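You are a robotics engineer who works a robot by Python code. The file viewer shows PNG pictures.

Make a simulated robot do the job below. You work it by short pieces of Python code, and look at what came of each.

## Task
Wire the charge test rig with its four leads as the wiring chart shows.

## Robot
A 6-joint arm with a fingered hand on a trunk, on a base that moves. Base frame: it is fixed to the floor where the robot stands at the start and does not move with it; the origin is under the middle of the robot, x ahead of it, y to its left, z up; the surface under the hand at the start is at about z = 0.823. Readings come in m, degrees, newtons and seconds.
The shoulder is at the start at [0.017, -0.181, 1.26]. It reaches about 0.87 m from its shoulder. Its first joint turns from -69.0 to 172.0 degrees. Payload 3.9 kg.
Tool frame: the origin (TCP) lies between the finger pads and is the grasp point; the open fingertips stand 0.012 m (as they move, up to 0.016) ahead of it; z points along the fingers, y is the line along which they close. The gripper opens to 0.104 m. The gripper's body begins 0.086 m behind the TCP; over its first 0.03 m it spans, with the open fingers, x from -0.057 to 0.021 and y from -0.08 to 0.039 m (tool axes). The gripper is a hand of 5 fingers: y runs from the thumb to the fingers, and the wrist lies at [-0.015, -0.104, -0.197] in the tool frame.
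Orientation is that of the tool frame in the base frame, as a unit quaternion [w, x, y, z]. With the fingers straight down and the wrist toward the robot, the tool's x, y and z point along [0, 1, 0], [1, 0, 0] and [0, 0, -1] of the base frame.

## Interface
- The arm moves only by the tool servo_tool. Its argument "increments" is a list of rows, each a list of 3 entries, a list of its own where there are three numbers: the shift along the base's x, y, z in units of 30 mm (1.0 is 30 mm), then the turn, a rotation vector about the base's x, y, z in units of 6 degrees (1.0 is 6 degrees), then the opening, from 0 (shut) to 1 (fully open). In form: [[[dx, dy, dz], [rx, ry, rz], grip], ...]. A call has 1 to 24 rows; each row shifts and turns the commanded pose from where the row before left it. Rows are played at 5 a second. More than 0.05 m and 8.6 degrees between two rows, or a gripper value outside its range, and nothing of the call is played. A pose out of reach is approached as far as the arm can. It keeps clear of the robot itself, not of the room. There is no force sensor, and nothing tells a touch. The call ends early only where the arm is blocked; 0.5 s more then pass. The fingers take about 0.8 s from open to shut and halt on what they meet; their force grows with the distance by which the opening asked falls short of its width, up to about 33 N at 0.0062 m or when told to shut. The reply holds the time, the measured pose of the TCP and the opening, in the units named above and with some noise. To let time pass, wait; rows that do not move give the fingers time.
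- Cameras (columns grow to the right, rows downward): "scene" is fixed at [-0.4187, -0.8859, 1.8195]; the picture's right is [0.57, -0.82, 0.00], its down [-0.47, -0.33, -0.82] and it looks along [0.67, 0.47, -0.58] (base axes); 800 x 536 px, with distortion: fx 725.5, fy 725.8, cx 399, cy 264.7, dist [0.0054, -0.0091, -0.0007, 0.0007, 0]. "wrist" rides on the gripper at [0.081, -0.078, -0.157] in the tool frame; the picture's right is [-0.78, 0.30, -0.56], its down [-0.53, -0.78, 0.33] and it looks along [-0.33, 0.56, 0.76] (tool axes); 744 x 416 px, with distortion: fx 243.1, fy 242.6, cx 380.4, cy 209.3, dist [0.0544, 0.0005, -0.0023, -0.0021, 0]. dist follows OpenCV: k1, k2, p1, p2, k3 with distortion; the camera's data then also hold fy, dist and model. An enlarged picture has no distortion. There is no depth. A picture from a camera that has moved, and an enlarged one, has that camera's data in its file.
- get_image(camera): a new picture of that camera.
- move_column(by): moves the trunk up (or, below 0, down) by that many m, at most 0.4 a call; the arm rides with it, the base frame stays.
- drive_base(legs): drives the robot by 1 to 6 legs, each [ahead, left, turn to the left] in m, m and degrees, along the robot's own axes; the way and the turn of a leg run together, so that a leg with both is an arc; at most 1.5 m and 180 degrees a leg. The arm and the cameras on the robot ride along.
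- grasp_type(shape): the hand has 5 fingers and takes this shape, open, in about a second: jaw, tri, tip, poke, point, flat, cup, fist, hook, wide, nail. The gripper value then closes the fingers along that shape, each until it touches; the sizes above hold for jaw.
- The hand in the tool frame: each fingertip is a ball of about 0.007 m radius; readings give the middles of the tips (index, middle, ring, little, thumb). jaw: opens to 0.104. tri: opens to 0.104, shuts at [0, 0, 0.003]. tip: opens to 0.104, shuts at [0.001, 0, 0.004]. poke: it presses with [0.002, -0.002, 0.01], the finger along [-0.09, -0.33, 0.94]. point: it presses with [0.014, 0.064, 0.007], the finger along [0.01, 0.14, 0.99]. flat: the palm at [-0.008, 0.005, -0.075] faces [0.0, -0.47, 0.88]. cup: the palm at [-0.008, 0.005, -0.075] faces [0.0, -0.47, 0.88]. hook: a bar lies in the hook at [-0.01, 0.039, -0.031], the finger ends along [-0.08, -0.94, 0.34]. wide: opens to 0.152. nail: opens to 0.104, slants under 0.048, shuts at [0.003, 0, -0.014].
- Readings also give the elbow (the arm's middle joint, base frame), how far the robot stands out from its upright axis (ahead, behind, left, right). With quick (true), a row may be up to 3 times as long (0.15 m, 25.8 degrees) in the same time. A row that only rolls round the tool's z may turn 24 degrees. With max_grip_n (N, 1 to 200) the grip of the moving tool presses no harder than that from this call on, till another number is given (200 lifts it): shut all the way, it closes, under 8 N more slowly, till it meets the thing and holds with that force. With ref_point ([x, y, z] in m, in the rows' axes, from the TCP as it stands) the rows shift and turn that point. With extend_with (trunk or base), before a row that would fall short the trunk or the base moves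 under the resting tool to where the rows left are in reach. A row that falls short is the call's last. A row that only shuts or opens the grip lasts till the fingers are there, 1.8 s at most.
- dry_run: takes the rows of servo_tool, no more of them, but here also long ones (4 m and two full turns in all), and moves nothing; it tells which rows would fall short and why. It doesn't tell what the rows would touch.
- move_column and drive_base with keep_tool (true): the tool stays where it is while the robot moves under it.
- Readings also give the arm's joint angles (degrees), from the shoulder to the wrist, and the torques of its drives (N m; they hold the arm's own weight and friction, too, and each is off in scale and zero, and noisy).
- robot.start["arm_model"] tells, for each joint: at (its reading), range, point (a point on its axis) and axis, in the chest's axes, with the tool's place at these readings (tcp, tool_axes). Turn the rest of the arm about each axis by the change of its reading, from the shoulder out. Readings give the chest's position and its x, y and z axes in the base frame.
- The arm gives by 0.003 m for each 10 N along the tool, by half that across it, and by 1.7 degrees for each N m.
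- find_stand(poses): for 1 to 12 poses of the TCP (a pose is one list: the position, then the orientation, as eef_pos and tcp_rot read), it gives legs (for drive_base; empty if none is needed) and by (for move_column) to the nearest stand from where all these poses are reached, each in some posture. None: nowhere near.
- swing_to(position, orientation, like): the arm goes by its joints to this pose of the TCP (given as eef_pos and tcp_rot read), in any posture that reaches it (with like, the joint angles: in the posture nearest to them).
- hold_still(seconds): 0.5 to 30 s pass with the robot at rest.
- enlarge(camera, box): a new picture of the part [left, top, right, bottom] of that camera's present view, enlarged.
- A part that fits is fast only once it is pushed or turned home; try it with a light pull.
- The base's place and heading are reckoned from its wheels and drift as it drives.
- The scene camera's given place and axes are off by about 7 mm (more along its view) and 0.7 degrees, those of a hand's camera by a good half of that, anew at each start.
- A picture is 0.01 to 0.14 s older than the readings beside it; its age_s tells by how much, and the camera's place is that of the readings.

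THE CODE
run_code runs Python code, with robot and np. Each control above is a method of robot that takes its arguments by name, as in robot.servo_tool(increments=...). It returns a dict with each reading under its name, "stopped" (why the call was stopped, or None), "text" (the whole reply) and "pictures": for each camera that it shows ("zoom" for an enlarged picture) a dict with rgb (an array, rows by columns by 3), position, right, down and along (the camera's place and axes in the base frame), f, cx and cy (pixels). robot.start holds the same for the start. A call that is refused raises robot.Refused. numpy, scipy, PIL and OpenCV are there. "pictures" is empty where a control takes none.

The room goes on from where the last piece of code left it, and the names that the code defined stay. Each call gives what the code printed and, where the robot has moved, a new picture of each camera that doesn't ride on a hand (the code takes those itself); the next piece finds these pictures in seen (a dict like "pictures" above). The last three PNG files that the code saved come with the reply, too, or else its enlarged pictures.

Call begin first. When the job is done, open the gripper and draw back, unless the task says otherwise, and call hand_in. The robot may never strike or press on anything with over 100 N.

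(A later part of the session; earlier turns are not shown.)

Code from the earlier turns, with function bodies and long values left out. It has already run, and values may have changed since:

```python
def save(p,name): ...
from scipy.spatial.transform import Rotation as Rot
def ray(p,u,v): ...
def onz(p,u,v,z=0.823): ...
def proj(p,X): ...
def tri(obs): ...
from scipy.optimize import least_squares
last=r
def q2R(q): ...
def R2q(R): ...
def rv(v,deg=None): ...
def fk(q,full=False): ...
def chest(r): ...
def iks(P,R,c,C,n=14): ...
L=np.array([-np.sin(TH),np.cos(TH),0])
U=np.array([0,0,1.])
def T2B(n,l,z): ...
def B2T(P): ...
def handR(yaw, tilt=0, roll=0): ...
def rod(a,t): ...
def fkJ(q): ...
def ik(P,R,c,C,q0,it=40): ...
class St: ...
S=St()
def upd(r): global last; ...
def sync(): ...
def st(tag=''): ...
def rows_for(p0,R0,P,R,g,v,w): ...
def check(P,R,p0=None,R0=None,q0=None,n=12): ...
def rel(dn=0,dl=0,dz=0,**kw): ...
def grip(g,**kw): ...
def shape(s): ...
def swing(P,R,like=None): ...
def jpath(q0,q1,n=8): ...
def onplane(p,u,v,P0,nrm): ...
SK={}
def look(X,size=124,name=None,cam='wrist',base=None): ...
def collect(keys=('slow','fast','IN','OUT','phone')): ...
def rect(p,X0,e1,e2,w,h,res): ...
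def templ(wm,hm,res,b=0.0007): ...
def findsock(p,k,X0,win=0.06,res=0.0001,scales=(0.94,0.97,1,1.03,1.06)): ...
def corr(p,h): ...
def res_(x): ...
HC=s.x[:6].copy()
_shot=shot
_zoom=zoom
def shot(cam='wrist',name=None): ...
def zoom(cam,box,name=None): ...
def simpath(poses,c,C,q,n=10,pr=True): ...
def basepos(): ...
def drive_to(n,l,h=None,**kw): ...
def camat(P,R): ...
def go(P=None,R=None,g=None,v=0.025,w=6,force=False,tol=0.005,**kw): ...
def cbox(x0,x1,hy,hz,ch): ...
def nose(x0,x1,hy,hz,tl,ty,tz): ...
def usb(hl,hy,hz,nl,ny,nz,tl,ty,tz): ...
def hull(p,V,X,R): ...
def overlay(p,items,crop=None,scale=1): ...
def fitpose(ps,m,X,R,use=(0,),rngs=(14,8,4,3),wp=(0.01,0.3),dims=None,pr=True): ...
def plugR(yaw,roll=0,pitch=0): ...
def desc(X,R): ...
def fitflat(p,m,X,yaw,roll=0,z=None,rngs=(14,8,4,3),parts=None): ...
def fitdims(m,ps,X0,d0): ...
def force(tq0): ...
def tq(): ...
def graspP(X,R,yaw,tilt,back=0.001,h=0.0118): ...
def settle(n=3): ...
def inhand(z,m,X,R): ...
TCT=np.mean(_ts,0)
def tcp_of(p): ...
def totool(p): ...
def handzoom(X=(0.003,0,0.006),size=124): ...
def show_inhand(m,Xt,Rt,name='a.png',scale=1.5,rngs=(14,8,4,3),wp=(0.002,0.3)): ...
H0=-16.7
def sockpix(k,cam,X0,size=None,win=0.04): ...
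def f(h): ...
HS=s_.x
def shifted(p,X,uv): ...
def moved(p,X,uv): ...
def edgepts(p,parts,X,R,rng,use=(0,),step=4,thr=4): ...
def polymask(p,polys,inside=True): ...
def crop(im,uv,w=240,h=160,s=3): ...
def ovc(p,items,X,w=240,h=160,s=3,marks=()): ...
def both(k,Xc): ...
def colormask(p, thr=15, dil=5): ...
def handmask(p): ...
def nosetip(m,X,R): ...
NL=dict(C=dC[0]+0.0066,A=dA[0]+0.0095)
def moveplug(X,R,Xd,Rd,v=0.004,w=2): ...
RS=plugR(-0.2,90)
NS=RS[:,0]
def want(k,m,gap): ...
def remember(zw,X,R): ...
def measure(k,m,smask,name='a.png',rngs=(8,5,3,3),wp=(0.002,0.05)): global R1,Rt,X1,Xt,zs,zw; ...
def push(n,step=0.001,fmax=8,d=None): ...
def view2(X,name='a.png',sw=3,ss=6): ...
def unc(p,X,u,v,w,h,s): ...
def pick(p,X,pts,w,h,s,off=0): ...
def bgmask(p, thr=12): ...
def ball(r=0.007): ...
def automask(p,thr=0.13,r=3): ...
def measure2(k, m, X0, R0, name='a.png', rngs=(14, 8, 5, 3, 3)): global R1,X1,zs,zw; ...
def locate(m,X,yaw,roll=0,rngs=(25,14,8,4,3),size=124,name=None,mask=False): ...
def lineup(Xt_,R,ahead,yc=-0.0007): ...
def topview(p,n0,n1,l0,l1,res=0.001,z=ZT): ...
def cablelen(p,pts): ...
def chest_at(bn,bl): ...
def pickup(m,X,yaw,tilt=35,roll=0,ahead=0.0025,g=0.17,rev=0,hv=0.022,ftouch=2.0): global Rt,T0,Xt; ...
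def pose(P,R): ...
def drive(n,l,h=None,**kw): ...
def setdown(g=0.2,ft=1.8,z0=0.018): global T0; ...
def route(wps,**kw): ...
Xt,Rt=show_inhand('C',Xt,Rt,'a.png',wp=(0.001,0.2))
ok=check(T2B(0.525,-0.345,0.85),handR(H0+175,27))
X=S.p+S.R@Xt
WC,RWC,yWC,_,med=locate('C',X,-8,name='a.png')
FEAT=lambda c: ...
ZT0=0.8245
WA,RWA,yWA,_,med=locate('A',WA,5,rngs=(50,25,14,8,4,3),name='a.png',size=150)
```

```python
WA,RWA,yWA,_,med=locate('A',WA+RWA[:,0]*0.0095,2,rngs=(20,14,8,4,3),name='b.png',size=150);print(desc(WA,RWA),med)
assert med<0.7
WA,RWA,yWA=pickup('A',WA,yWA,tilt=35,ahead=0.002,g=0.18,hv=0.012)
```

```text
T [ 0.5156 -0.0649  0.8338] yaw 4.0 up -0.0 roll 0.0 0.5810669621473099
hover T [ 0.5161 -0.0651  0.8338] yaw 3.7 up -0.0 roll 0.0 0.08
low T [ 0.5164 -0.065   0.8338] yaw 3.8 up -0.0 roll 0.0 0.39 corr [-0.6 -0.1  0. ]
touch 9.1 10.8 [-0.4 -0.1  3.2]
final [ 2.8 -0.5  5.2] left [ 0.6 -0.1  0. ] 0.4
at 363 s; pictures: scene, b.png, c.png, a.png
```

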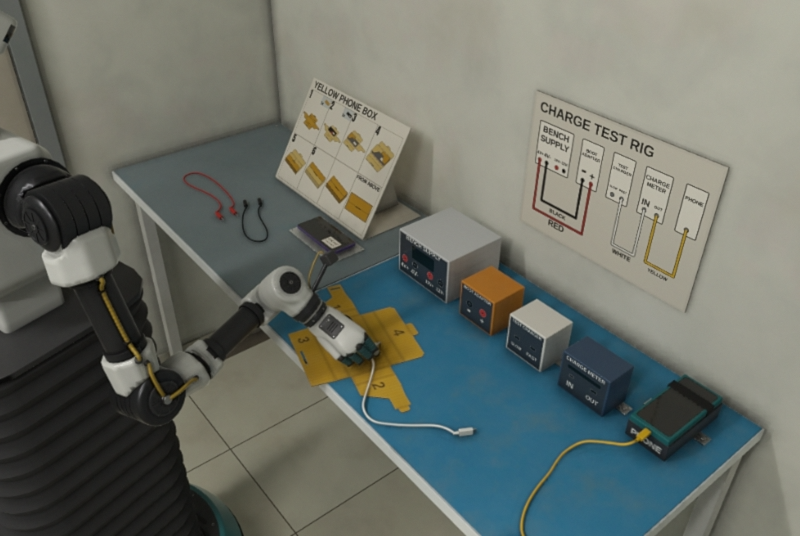

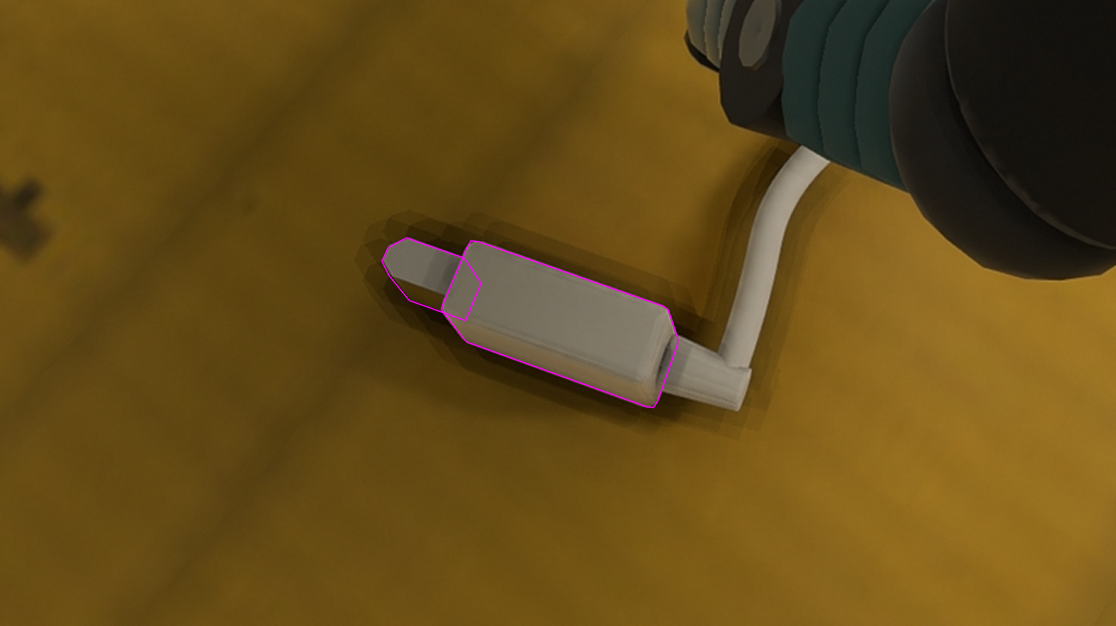

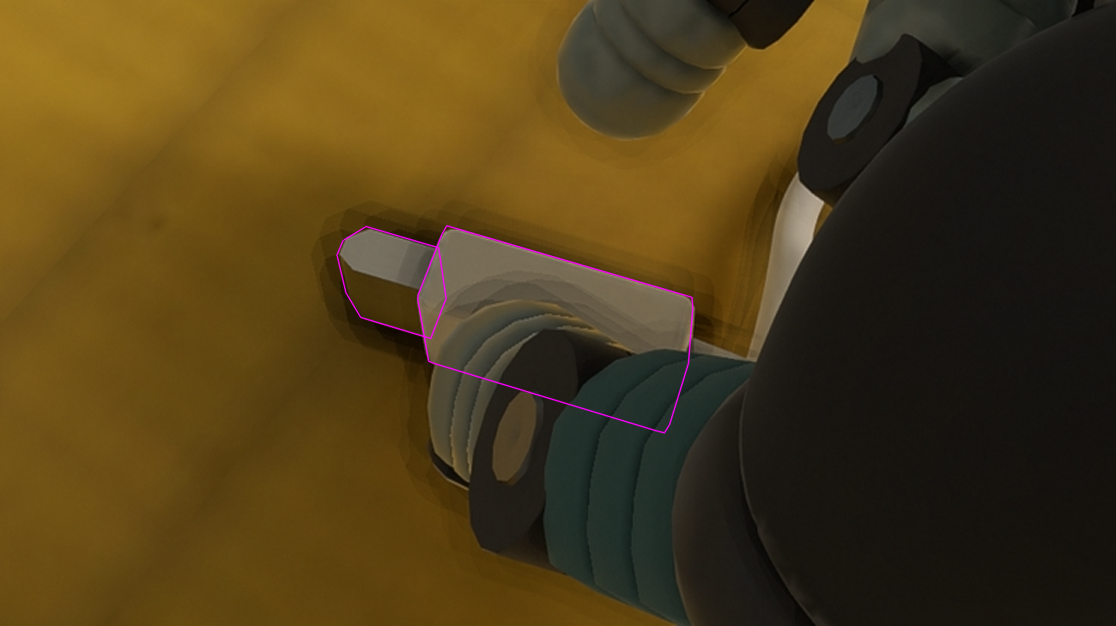

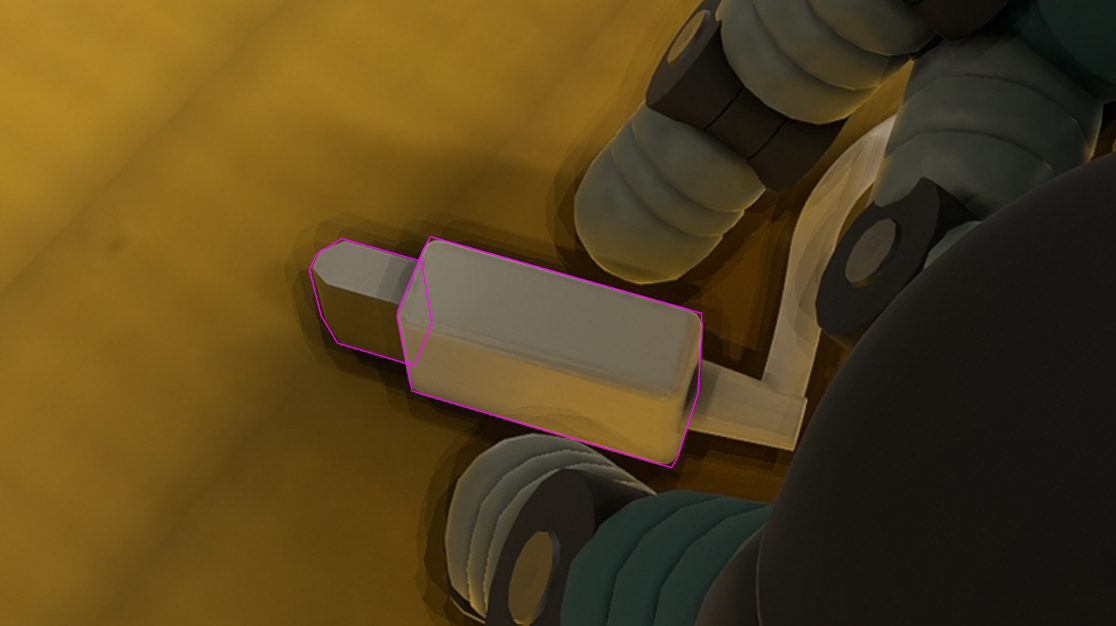

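```python
ZT=ZT0
grip(0.0,max_grip_n=8);rel(dz=0.03,v=0.006)
Xt,Rt=show_inhand('A',Xt,Rt,'a.png',wp=(0.001,0.2))
c,C=chest(last);b=basepos()[0]
route([(0.60,-0.09,0.90,3,35,15)],v=0.012,w=4);st()
for bl in (-0.08,-0.14):
    print(bl);simpath([(T2B(0.62,-0.25,0.9),handR(H0+3,35,15)),(T2B(0.63,-0.27,0.9),handR(H0+3,35,50)),(T2B(0.65,-0.30,0.89),handR(H0,35,88)),(T2B(0.72,-0.305,0.868),handR(H0,35,88))],chest_at(0.02,bl),C,S.q)
```

```text
fit n 91 median px 0.24
in tool [ 2.7949 -1.0756  5.2276] T [ 0.5155 -0.0629  0.8624] yaw 10.2 up 2.0 roll -19.7 0.0068 [0.0011, 0.0073, 0.0036] [0.001, -0.0142, 0.0034]
 T [ 0.6027 -0.0907  0.9008] err [ 2.7 -0.7  0.8] rot err [-0.1  0.1 -0.1] w 0.0043 q [ 12.1  29.3  97.3  -2.5 -86.6 120.4] elb [ 0.18 -0.07  0.98] t 367.1
-0.08
     [ 18   3  97 -28 -91 114] OK [ 0.21 -0.23  0.95]
     [ 11  30 105  28 -85 137] OK [ 0.21 -0.38  0.98]
     [  7  47  87  83 -55 130] OK [ 0.21 -0.46  1.04]
     [ 29  37  59  77 -64 114] OK [ 0.29 -0.39  1.04]
-0.14
     [ 21  -6  92 -37 -89 115] OK [ 0.21 -0.23  0.96]
     [ 16  17 104  16 -90 133] OK [ 0.22 -0.37  0.96]
     [  8  38  93  70 -58 137] OK [ 0.21 -0.49  1.01]
     [ 27  31  67  69 -62 122] OK [ 0.28 -0.43  1.02]
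at 367 s; pictures: scene, a.png
```

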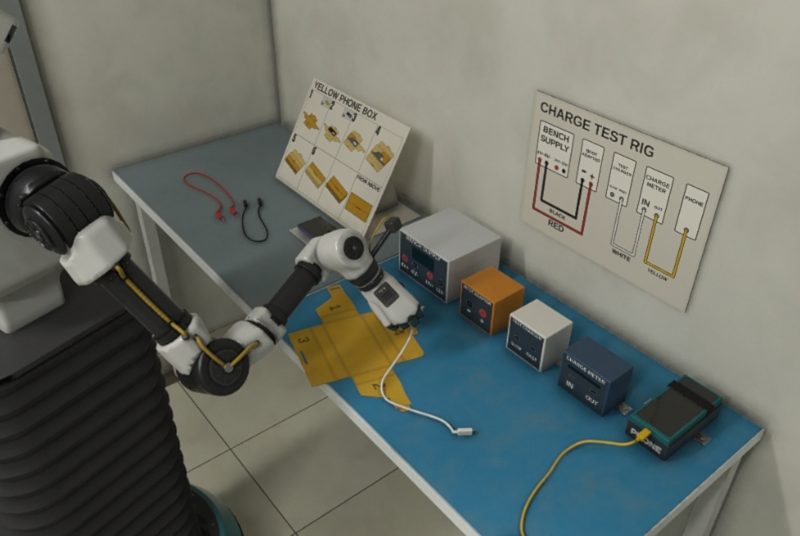

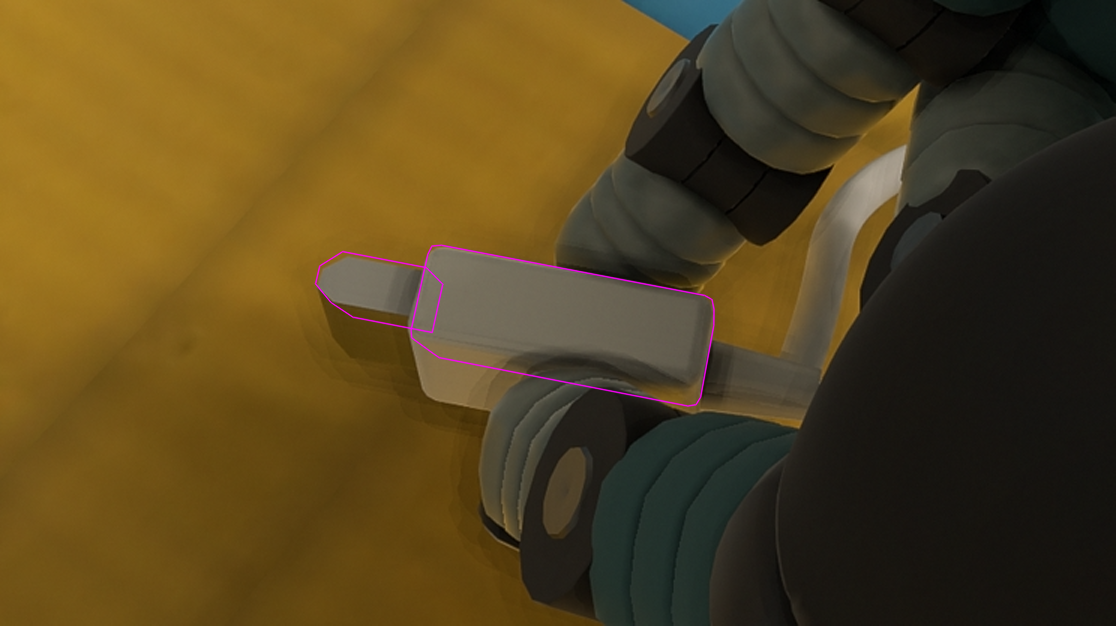

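```python
drive(0.01,0.07,keep_tool=True)
route([(0.62,-0.10,0.905,3,35,45)],v=0.012,w=4)
drive(0.02,-0.11);st()
route([(0.65,-0.305,0.895,0,35,88)],v=0.012,w=4);st()
FEAT=lambda c:c[...,0]
def show_inhand(m,Xt,Rt,name='a.png',scale=1.5,rngs=(14,8,4,3),wp=(0.001,0.15)):
    hz=handzoom();hzt=totool(hz);hzt['mask']=handmask(hz)
    Xt,Rt=fitpose([hzt],m,Xt,Rt,rngs=rngs,wp=wp)
    print('in tool',Xt*1000,desc(S.p+S.R@Xt,S.R@Rt),last['grip_width'],last['fingertips'][0],last['fingertips'][4])
    save(overlay(hzt,[(m,Xt,Rt)],scale=scale),name);return Xt,Rt
RT35=handR(0,35).T
Xt,Rt=show_inhand('A',np.array([0.0028,-0.002,0.0052]),RT35@rv(U,4),'a.png');w=shot('wrist','b.png')
```

```text
base (array([0.0108, 0.069 ]), 1.5) 370.8
base (array([ 0.0174, -0.1122]), 1.9) 376.2
 T [ 0.6311 -0.2774  0.9062] err [0. 0. 0.] rot err [0. 0. 0.] w 0.0046 q [ 13.9  22.5 106.   17.  -90.7 133.6] elb [ 0.22 -0.37  0.97] t 377.0
 T [ 0.6493 -0.3062  0.8945] err [-0.7 -1.2 -0.5] rot err [ 0.  -0.   0.2] w 0.0046 q [  5.1  45.7  92.7  78.1 -54.2 135.4] elb [ 0.21 -0.49  1.03] t 379.7
fit n 71 median px 0.2
in tool [ 3.167  -2.5915  5.1819] T [ 0.6548 -0.3037  0.897 ] yaw -0.1 up 0.2 roll 90.1 0.0046 [0.0016, 0.0079, 0.0041] [0.0012, -0.0119, 0.0026]
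at 380 s; pictures: scene, a.png, b.png
```

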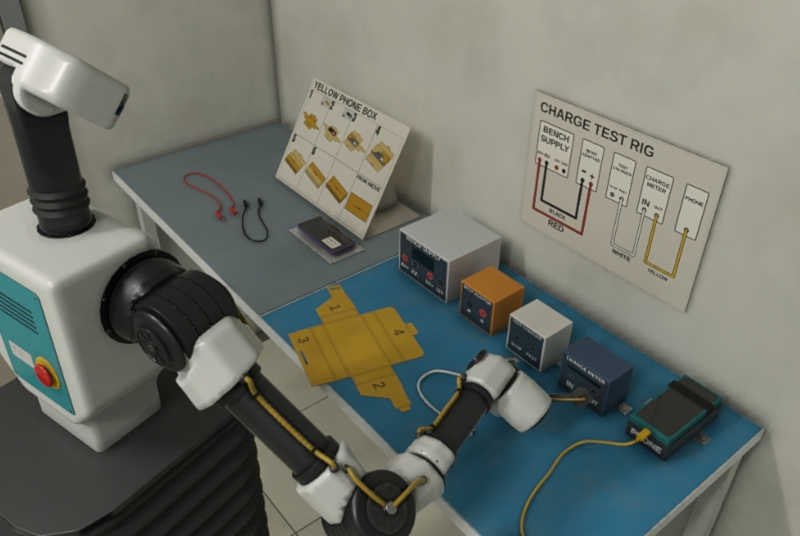

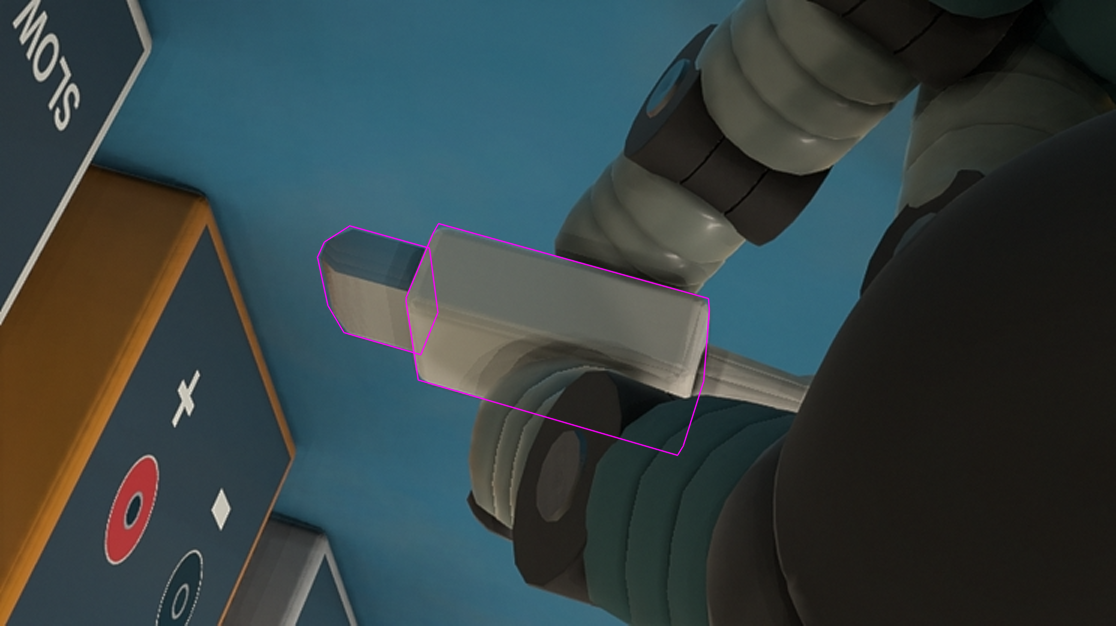

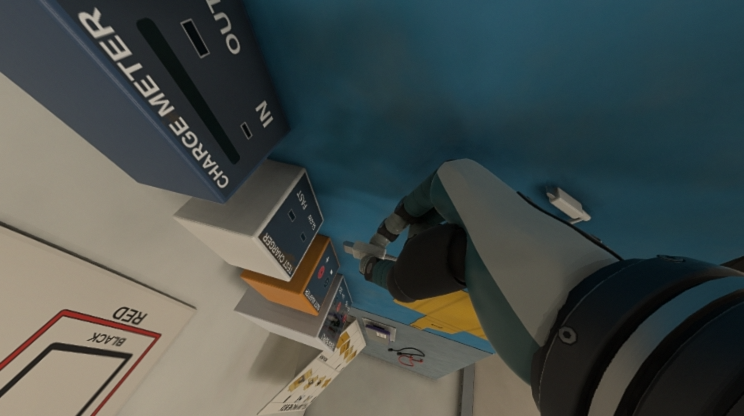

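```python
REG=dict(R=np.eye(3),t=np.zeros(3))
def xf(p,R,t):
    q=dict(p);q['position']=R@p['position']+t
    for k in('right','down','along'):q[k]=R@p[k]
    return q
def W2R(X): return REG['R'].T@(X-REG['t'])
def R2W(X): return REG['R']@X+REG['t']
def wlook(X,size=124,base=None):
    z=look(W2R(X),size,base=base);return None if z is None else xf(z,REG['R'],REG['t'])
def register(ks,win=0.05,sig=(0.02,0.02),pr=True,minsc=0.75):
    p=shot('wrist');ob=[]
    for k in ks:
        z=wlook(SK[k],base=p)
        if z is None:continue
        sc,uv,s,X=findsock(z,k,SK[k],win=win)
        if sc>minsc:ob.append((k,z,uv))
        else:print('miss',k,round(sc,2))
    if not ob:return
    c0=R2W(S.p)
    def T(x): R=rv(x[3:]+1e-12);return R,c0+x[:3]-R@c0
    def f(x):
        R,t=T(x);o=[]
        for k,z,uv in ob:
            a,d=ray(xf(z,R,t),*uv);e=SK[k]-a;o.append((e-d*(e@d))/0.0003)
        return np.r_[np.concatenate(o),x[:2]/sig[0],x[2]/0.0012,x[3:5]/0.003,x[5]/sig[1]]
    s=least_squares(f,np.zeros(6),x_scale=0.001);R,t=T(s.x);REG['t']=R@REG['t']+t;REG['R']=R@REG['R']
    if pr:print('reg',[o[0] for o in ob],'step',(B2T(s.x[:3])*1000).round(1),np.degrees(B2T(s.x[3:])).round(2),'res',(np.linalg.norm(s.fun[:-6].reshape(-1,3),axis=1)*0.3).round(2),'total',(B2T(R2W(S.p)-S.p)*1000).round(1),np.degrees(B2T(Rot.from_matrix(REG['R']).as_rotvec())).round(2))
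register(['fast','slow','IN','OUT'],win=0.06)
register(['fast','slow','IN','OUT'],win=0.03)
```

```text
miss IN 0.29
reg ['fast', 'slow'] step [-14.9 -27.5  -0.5] [ 0.01  0.02 -1.55] res [0.17 0.15] total [-14.9 -27.5  -0.5] [ 0.01  0.02 -1.55]
reg ['fast', 'slow', 'IN', 'OUT'] step [ 0.9  2.6 -1. ] [ 0.02  0.03 -0.36] res [0.15 0.1  0.08 0.11] total [-14.  -24.8  -1.4] [ 0.03  0.05 -1.91]
at 380 s; pictures: 749_zoom.png, 750_zoom.png, 751_zoom.png
```

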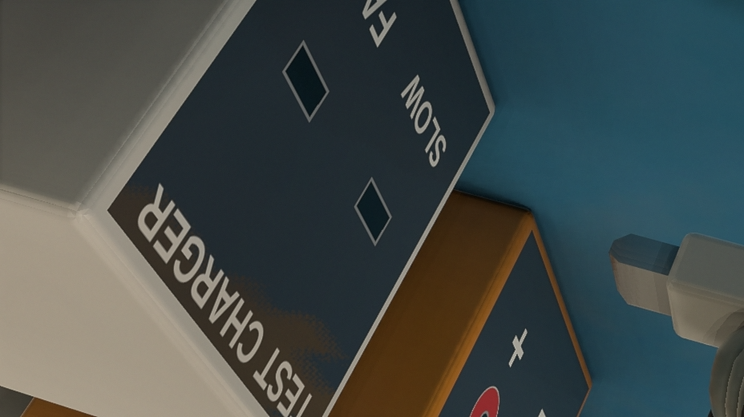

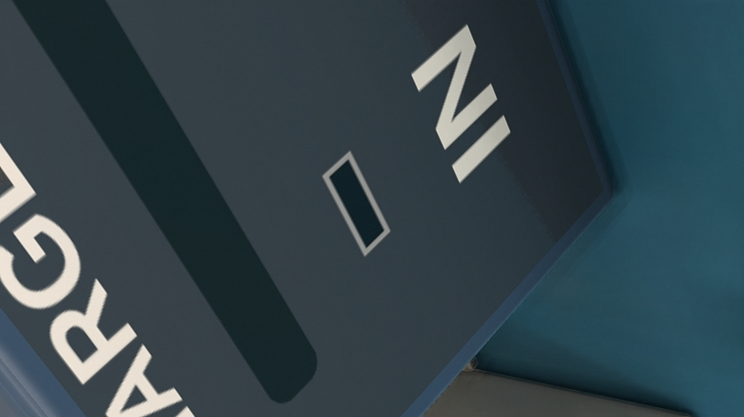

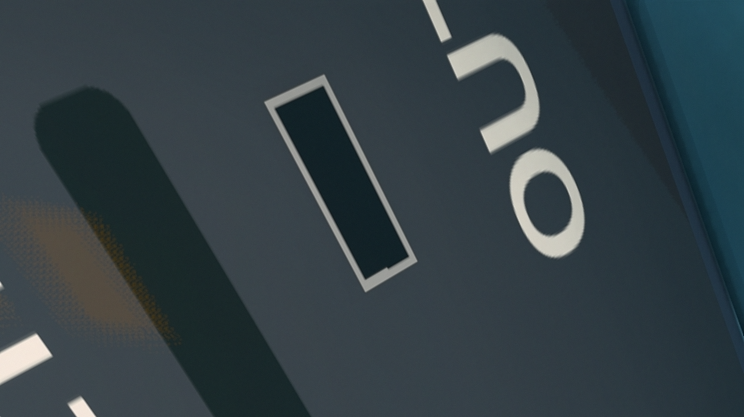

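```python
S.cp=R2W(S.cp);S.cR=REG['R']@S.cR
def upd(r):
    global last
    last=r;S.p=R2W(np.array(r['eef_pos']));S.R=REG['R']@q2R(r['tcp_rot']);S.q=np.array(r['joint angles'])
    if r.get('stopped'): print('STOPPED:',r['stopped'])
    return r
def chest(r): return R2W(np.array(r['chest position'])),REG['R']@np.array(r['chest axes']).T
def rows_for(p0,R0,P,R,g,v,w):
    d=REG['R'].T@(P-p0);rr=REG['R'].T@np.degrees(Rot.from_matrix(R@R0.T).as_rotvec())
    n=max(1,int(np.ceil(max(np.linalg.norm(d)/v,np.linalg.norm(rr)/w)-1e-9)))
    return [[(d/n/0.03).tolist(),(rr/n/6).tolist(),float(g)] for i in range(n)]
def shot(cam='wrist',name=None):
    p=_shot(cam,name);return xf(corr(p,HC),REG['R'],REG['t']) if cam=='wrist' else corr(p,HS)
def zoom(cam,box,name=None):
    p=_zoom(cam,box,name);return xf(corr(p,HC),REG['R'],REG['t']) if cam=='wrist' else corr(p,HS)
def regyaw(): return np.degrees(np.arctan2(REG['R'][1,0],REG['R'][0,0]))
def basepos():
    x,y,h=last['robot x, y, heading'];return B2T(R2W(np.array([x,y,0.])))[:2],h+regyaw()
def drive_to(n,l,h=None,**kw):
    b,h0=basepos();d=rv(U,-h0+1e-9)@T2B(n-b[0],l-b[1],0)
    legs=[[float(d[0]),float(d[1]),0.0]]
    if h is not None and abs(h-h0)>0.5: legs.append([0,0,float(h-h0)])
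    upd(robot.drive_base(legs=legs,**kw));sync();print('base',basepos(),last['time_s'])
def applyreg(R,t):
    REG['t']=R@REG['t']+t;REG['R']=R@REG['R'];S.cp=R@S.cp+t;S.cR=R@S.cR;upd(last)
FINDERS={}
def register(ks,win=0.03,sig=(0.02,0.02),pr=True,minsc=0.75):
    p=shot('wrist');ob=[]
    for k in ks:
        z=look(SK[k],124,base=p)
        if z is None:continue
        sc,uv,s,X=FINDERS.get(k,findsock)(z,k,SK[k],win=win)
        if sc>minsc:ob.append((k,z,uv))
        else:print('miss',k,round(sc,2))
    if not ob:return
    c0=S.p.copy()
    def T(x): R=rv(x[3:]+1e-12);return R,c0+x[:3]-R@c0
    tilt=Rot.from_matrix(REG['R']).as_rotvec();dz=(S.p-np.array(last['eef_pos']))[2]
    def f(x):
        R,t=T(x);o=[]
        for k,z,uv in ob:
            a,d=ray(xf(z,R,t),*uv);e=SK[k]-a;o.append((e-d*(e@d))/0.0003)
        return np.r_[np.concatenate(o),x[:2]/sig[0],(x[2]+dz)/0.0012,(x[3:5]+tilt[:2])/0.003,x[5]/sig[1]]
    s=least_squares(f,np.zeros(6),x_scale=0.001);applyreg(*T(s.x))
    if pr:print('reg',[o[0] for o in ob],'step',(B2T(s.x[:3])*1000).round(1),np.degrees(B2T(s.x[3:])).round(2),'res',(np.linalg.norm(s.fun[:-6].reshape(-1,3),axis=1)*0.3).round(2))
upd(last);st();print(basepos())
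X1=S.p+S.R@Xt;R1=S.R@Rt;print(desc(X1,R1))
moveplug(X1,R1,want('fast','A',0.03)+U*0.008,RS,v=0.008);T0=tq()
moveplug(S.p+S.R@Xt,S.R@Rt,want('fast','A',0.02),RS,v=0.004);print(force(T0));st()
register(['fast','slow','IN','OUT'],sig=(0.003,0.004))
zw,zs=view2(SK['fast']-NS*0.025,'a.png',sw=2,ss=4)
```

```text
T [ 0.6353 -0.3311  0.8931] err [-0.8 -1.2 -0.5] rot err [ 0.  -0.   0.2] w 0.0046 q [  5.1  45.7  92.7  78.1 -54.2 135.4] elb [ 0.21 -0.49  1.03] t 379.7
(array([ 0.0094, -0.1156]), np.float64(-0.006229762922557391))
T [ 0.6409 -0.3287  0.8956] yaw -2.0 up 0.2 roll 90.1
[-3.1318 -1.9559  0.6904]
 T [ 0.6853 -0.3085  0.8639] err [-1.9 -1.7 -0.8] rot err [-0.2  0.1 -0. ] w 0.0083 q [ 20.5  34.6  74.   72.7 -61.9 123.5] elb [ 0.26 -0.42  1.01] t 383.2
miss OUT 0.43
reg ['fast', 'slow', 'IN'] step [-1.3 -0.6  1.2] [ 0.03 -0.05 -0.07] res [0.14 0.14 0.09]
at 383 s; pictures: scene, a.png
```

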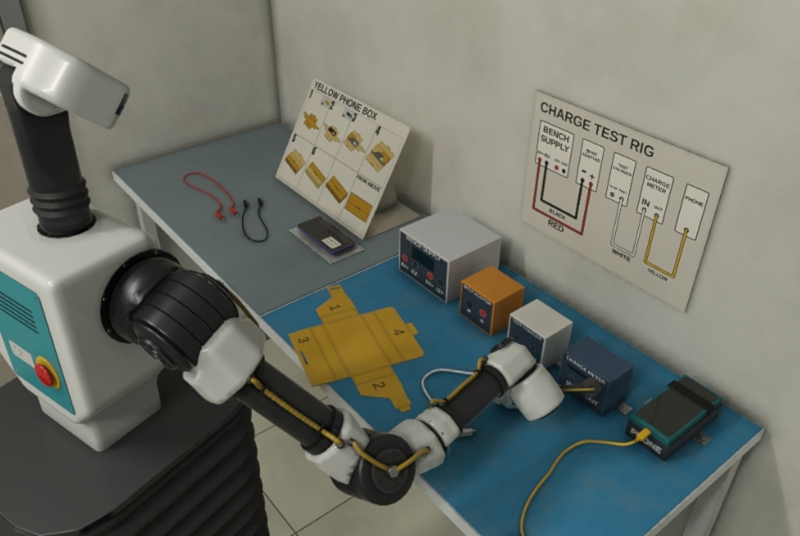

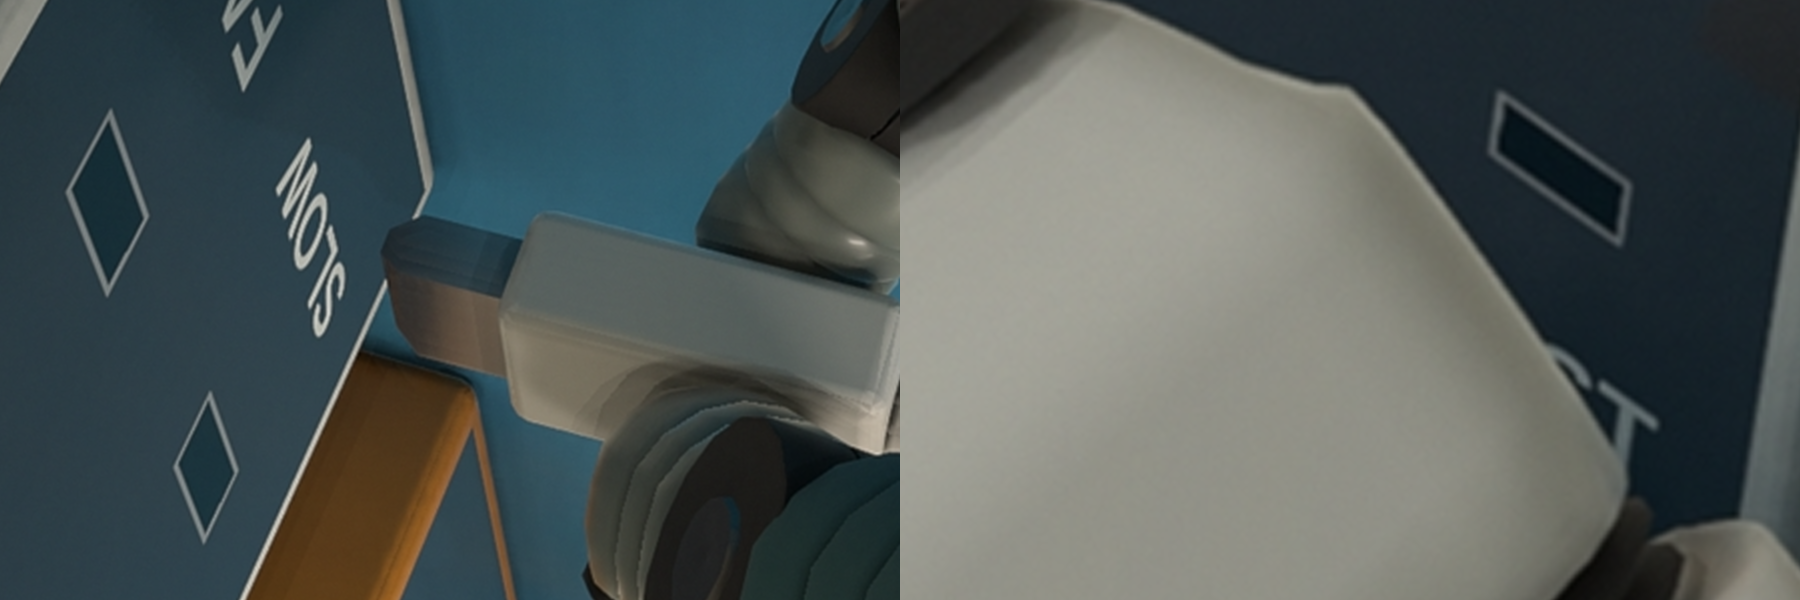

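```python
def measw(k,m,regs,name='a.png',rngs=(10,6,4,3),wp=(0.0008,0.06),reg=True,X0t=None):
    global Xt,Rt,X1,R1,zw
    if reg:register(regs,sig=(0.003,0.004))
    Xc=SK[k]-NS*0.018
    P_,R_=tcp_of(shot('wrist'));X0=P_+R_@(Xt if X0t is None else X0t);R0=R_@Rt
    zw=look((X0+SK[k])/2+R0[:,0]*0.0,124);zw['mask']=handmask(zw)
    # keep the range along the camera's ray at its value from the pick
    X1,R1=fitpose([zw],m,X0,R0,rngs=rngs,wp=wp,pr=False)
    d=(X1-zw['position']);rng0=np.linalg.norm(X0-zw['position']);print('range fit - prior',round((np.linalg.norm(d)-rng0)*1000,1))
    X1=zw['position']+d/np.linalg.norm(d)*rng0
    Xt,Rt=remember(zw,X1,R1)
    print(desc(X1,R1),'| nose - socket',(B2T(X1+R1[:,0]*NL[m]-SK[k])*1000).round(2),'| in tool',(Xt*1000).round(1),last['fingertips'][0],last['fingertips'][4])
    if name:save(ovc(zw,[(m,X1,R1)],(X0+SK[k])/2,w=560,h=300,s=2,marks=[SK[k],X1+R1[:,0]*NL[m]]),name)
grip(0.0,max_grip_n=20)
RG_=['fast','slow','IN']
measw('fast','A',RG_,'a.png')
moveplug(X1,R1,want('fast','A',0.006),RS);measw('fast','A',RG_,'b.png')
```

```text
reg ['fast', 'slow', 'IN'] step [-0. -0.  0.] [-0.03 -0.   -0.04] res [0.15 0.11 0.06]
range fit - prior -0.1
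T [ 0.6908 -0.3059  0.8673] yaw -1.4 up 2.0 roll 92.3 | nose - socket [-20.98  -1.58   1.32] | in tool [ 3.1 -2.5  5.1] [0.0016, 0.0083, 0.0038] [0.0006, -0.0107, 0.0023]
reg ['fast', 'slow', 'IN'] step [-0.1 -0.9 -1.2] [-0.04  0.01 -0.06] res [0.2  0.05 0.1 ]
range fit - prior 0.3
T [ 0.7054 -0.3055  0.8655] yaw -0.2 up -0.0 roll 90.6 | nose - socket [-6.29 -0.67 -1.27] | in tool [ 3.  -2.6  5.1] [0.0016, 0.0083, 0.0038] [0.0014, -0.0108, 0.0035]
at 385 s; pictures: scene, a.png, b.png
```

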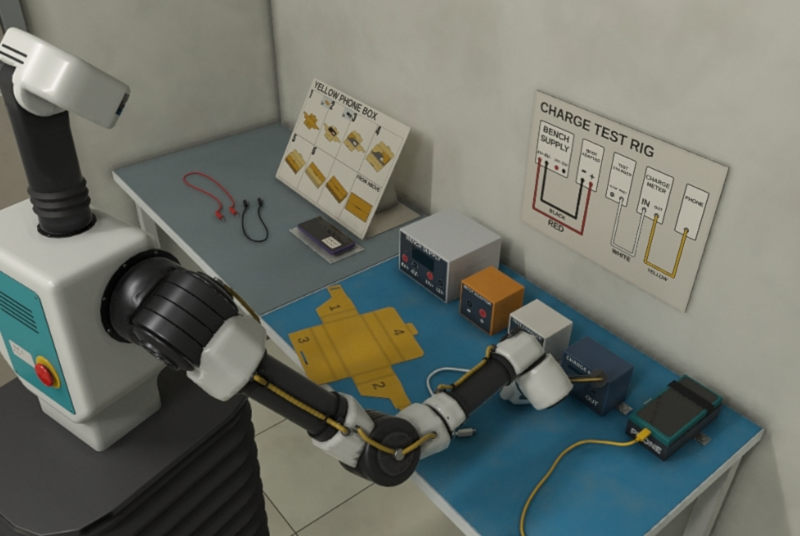

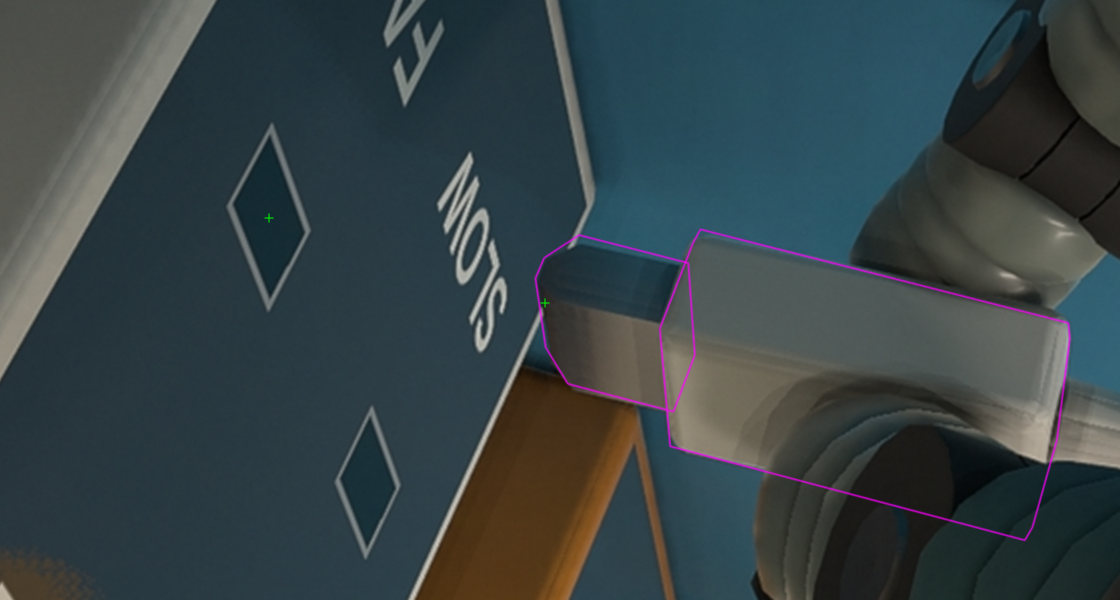

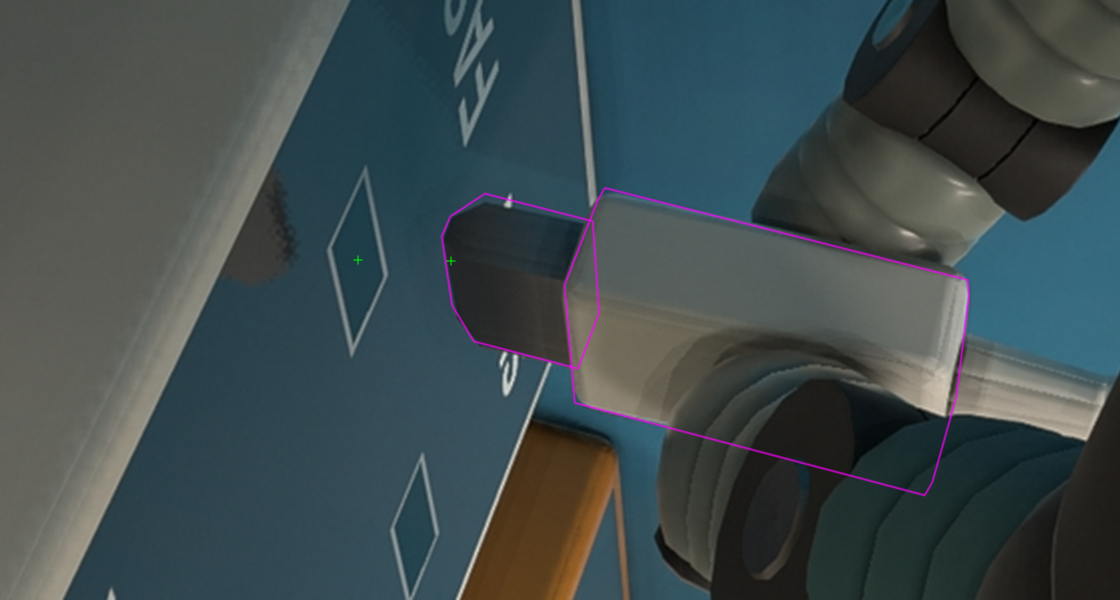

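```python
moveplug(X1,R1,want('fast','A',0.0035),R1,v=0.002);measw('fast','A',RG_,'a.png')
d=SK['fast']-(X1+R1[:,0]*NL['A']);d-=NS*(d@NS)
go(S.cp+d*0.8+NS*0.001,v=0.002)
def tare(n=3):
    global T0
    T0=np.mean([tq()]+[(upd(robot.hold_still(seconds=0.5)),tq())[1] for i in range(n-1)],0)
tare();measw('fast','A',RG_,'b.png')
push(7,fmax=6)
measw('fast','A',['slow','IN'],'c.png')
```

```text
miss fast 0.75
reg ['slow', 'IN'] step [0.3 1.2 0.8] [-0.02 -0.01 -0.03] res [0.08 0.06]
range fit - prior 0.2
T [ 0.7081 -0.3046  0.8681] yaw -2.2 up 1.0 roll 90.3 | nose - socket [-3.67 -0.54  1.69] | in tool [ 3.1 -2.6  5.2] [0.0016, 0.0083, 0.0038] [0.0014, -0.0108, 0.0035]
miss fast 0.66
reg ['slow', 'IN'] step [-0.3 -0.  -0.2] [ 0.    0.   -0.03] res [0.08 0.04]
range fit - prior 0.2
T [ 0.71   -0.3044  0.8669] yaw -0.9 up 0.4 roll 90.5 | nose - socket [-1.78  0.19  0.33] | in tool [ 3.1 -2.6  5.2] [0.0016, 0.0083, 0.0038] [0.0014, -0.0108, 0.0035]
0 cmd [ 705.6 -305.1  865. ] err [-0.9 -1.1 -1.1] F [ 1.5  0.3 -0.9]
1 cmd [ 706.6 -305.1  865. ] err [-0.3 -1.2 -1. ] F [-0.5 -0.5  0. ]
2 cmd [ 707.6 -305.1  865. ] err [-0.9 -1.6 -1.7] F [-1.  -0.7  0.1]
3 cmd [ 708.6 -305.1  865. ] err [-1.3 -2.  -2. ] F [-1.6 -0.8 -1.2]
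4 cmd [ 709.6 -305.1  865. ] err [-2.2 -2.3  0.1] F [-3.7 -0.5 -1.3]
5 cmd [ 710.6 -305.1  865. ] err [-3.  -2.3 -0.2] F [-5.6 -1.4 -1.7]
6 cmd [ 711.6 -305.1  865. ] err [-4.  -2.4 -0.1] F [-4.1 -0.8 -1.8]
reg ['slow', 'IN'] step [ 0.8 -1.3  0.5] [ 0.03 -0.01 -0.03] res [0.03 0.02]
range fit - prior 0.5
T [ 0.7124 -0.305   0.8661] yaw 1.6 up 2.0 roll 89.2 | nose - socket [0.61 0.57 0.07] | in tool [ 2.3 -2.6  4.8] [0.0018, 0.0069, 0.0044] [0.0009, -0.0113, 0.0025]
at 391 s; pictures: scene, a.png, b.png, c.png
```

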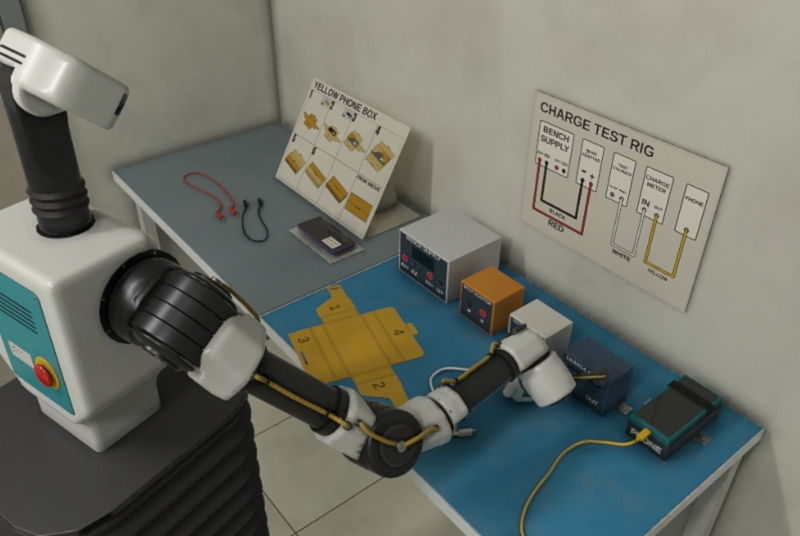

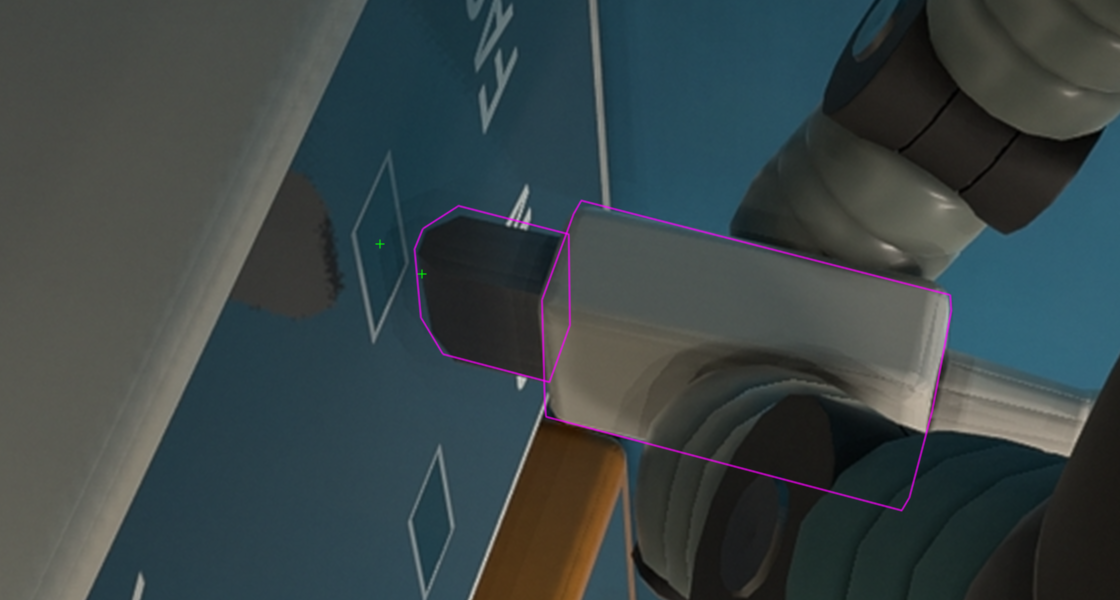

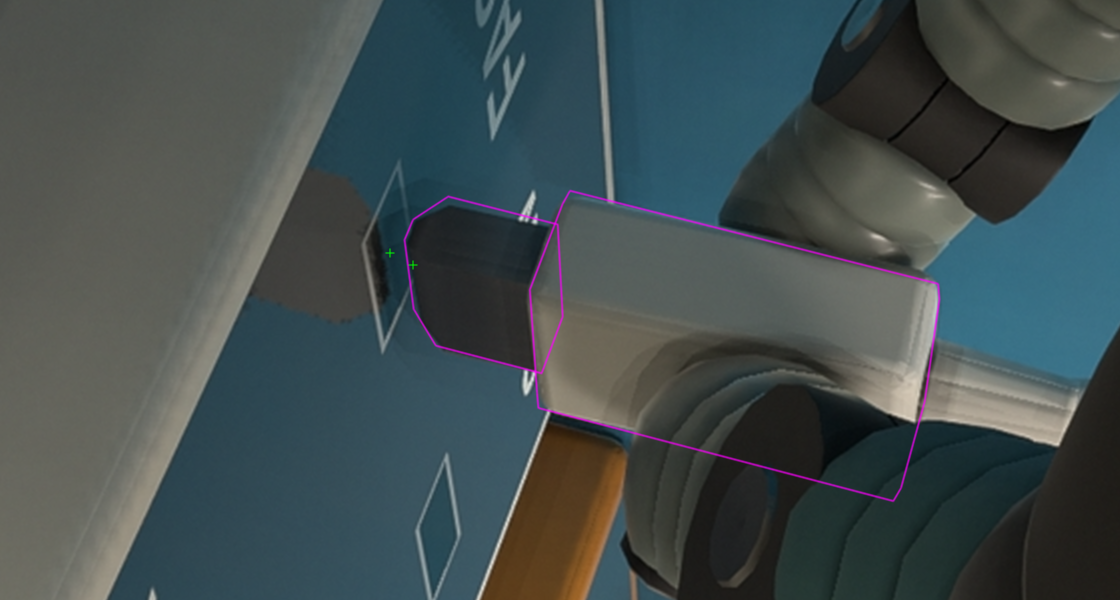

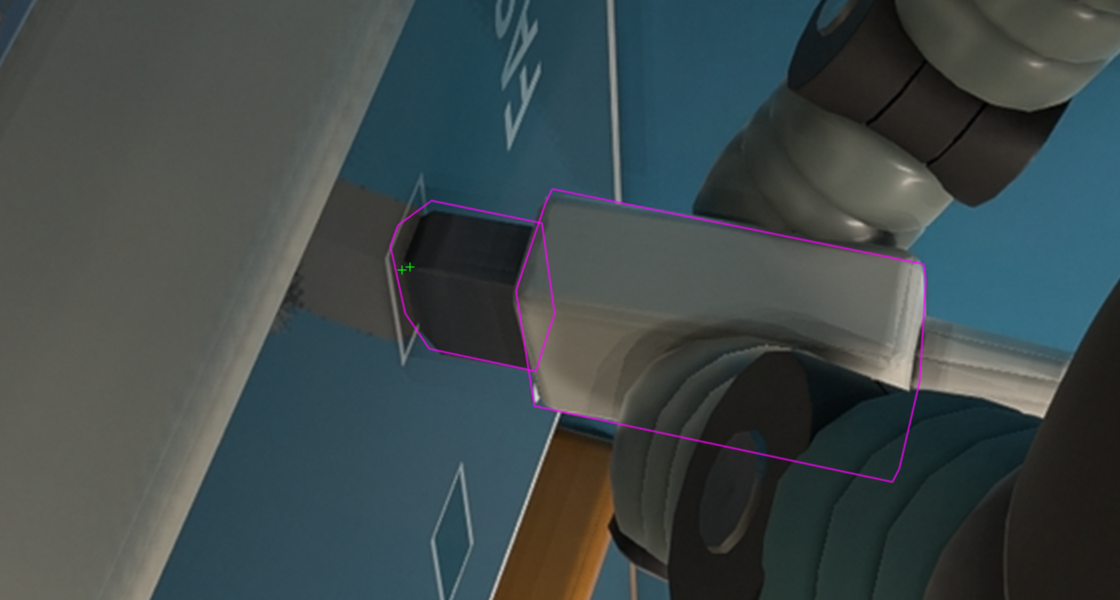

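```python
grip(0.0,max_grip_n=33)
go(S.cp+U*0.0007+L*0.0005,force=True,tol=1)
push(5,fmax=11)
measw('fast','A',['slow','IN'],'a.png')
```

```text
0 cmd [ 713.4 -305.9  866.1] err [-4.2 -1.3 -1.3] F [-9.  -2.5 -0.5]
1 cmd [ 714.4 -305.9  866.1] err [-5.5 -3.3 -1.4] F [-9.9 -3.5  0.7]
2 cmd [ 715.4 -305.9  866.1] err [-6.3 -3.3 -1.4] F [-11.2  -3.4  -0.2]
reg ['slow', 'IN'] step [-0.9  0.7  0.6] [-0.   -0.01  0.01] res [0.02 0.01]
range fit - prior 1.0
T [ 0.7127 -0.3052  0.8652] yaw 0.0 up 5.2 roll 91.1 | nose - socket [ 0.85 -0.24  0.41] | in tool [ 1.8 -1.5  4.1] [0.0017, 0.0084, 0.0043] [-0.0003, -0.0094, 0.0023]
at 393 s; pictures: scene, a.png
```

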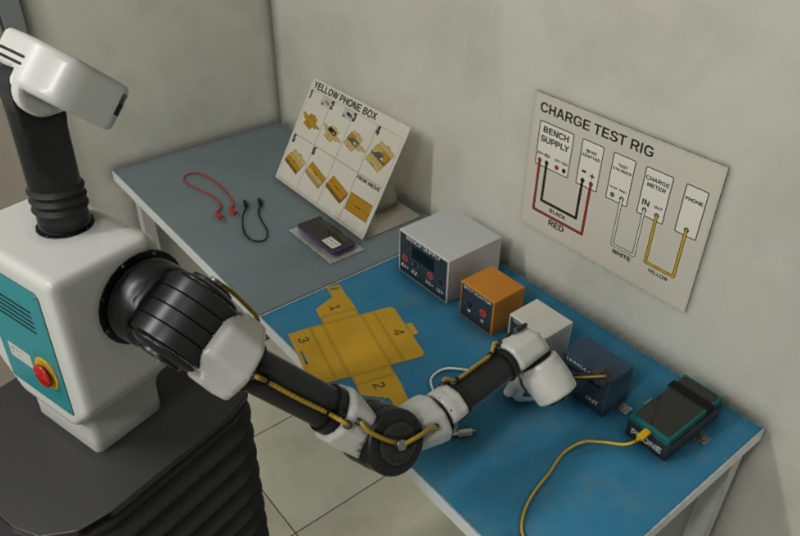

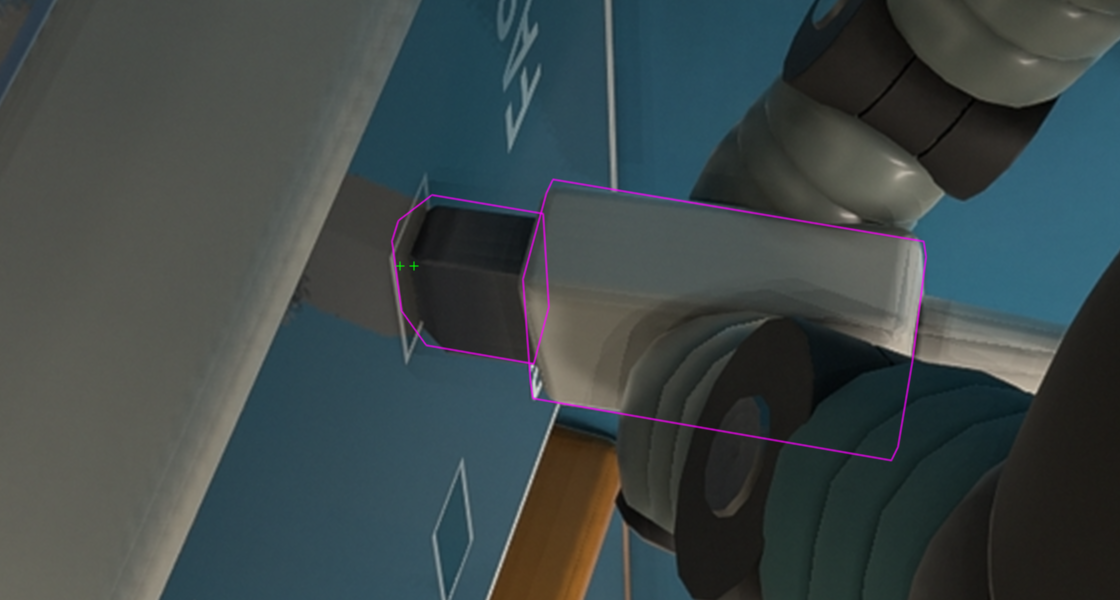

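```python
go(S.cp-NS*0.0095,force=True,tol=1,v=0.002)
ray_t=(Xt-TCT)/np.linalg.norm(Xt-TCT)
measw('fast','A',RG_,'a.png',X0t=np.array([0.0026,-0.0022,0.0048])+ray_t*0.0015)
```

```text
miss fast 0.58
reg ['slow', 'IN'] step [-0.6 -0.6 -0.8] [-0.03  0.01  0.02] res [0.07 0.03]
range fit - prior 0.3
T [ 0.712  -0.3031  0.8657] yaw 4.9 up -4.2 roll 104.1 | nose - socket [ 0.1   3.65 -2.65] | in tool [ 4.  -1.1  6.7] [0.0018, 0.0062, 0.0037] [0.0048, -0.0111, 0.003]
at 394 s; pictures: scene, a.png
```

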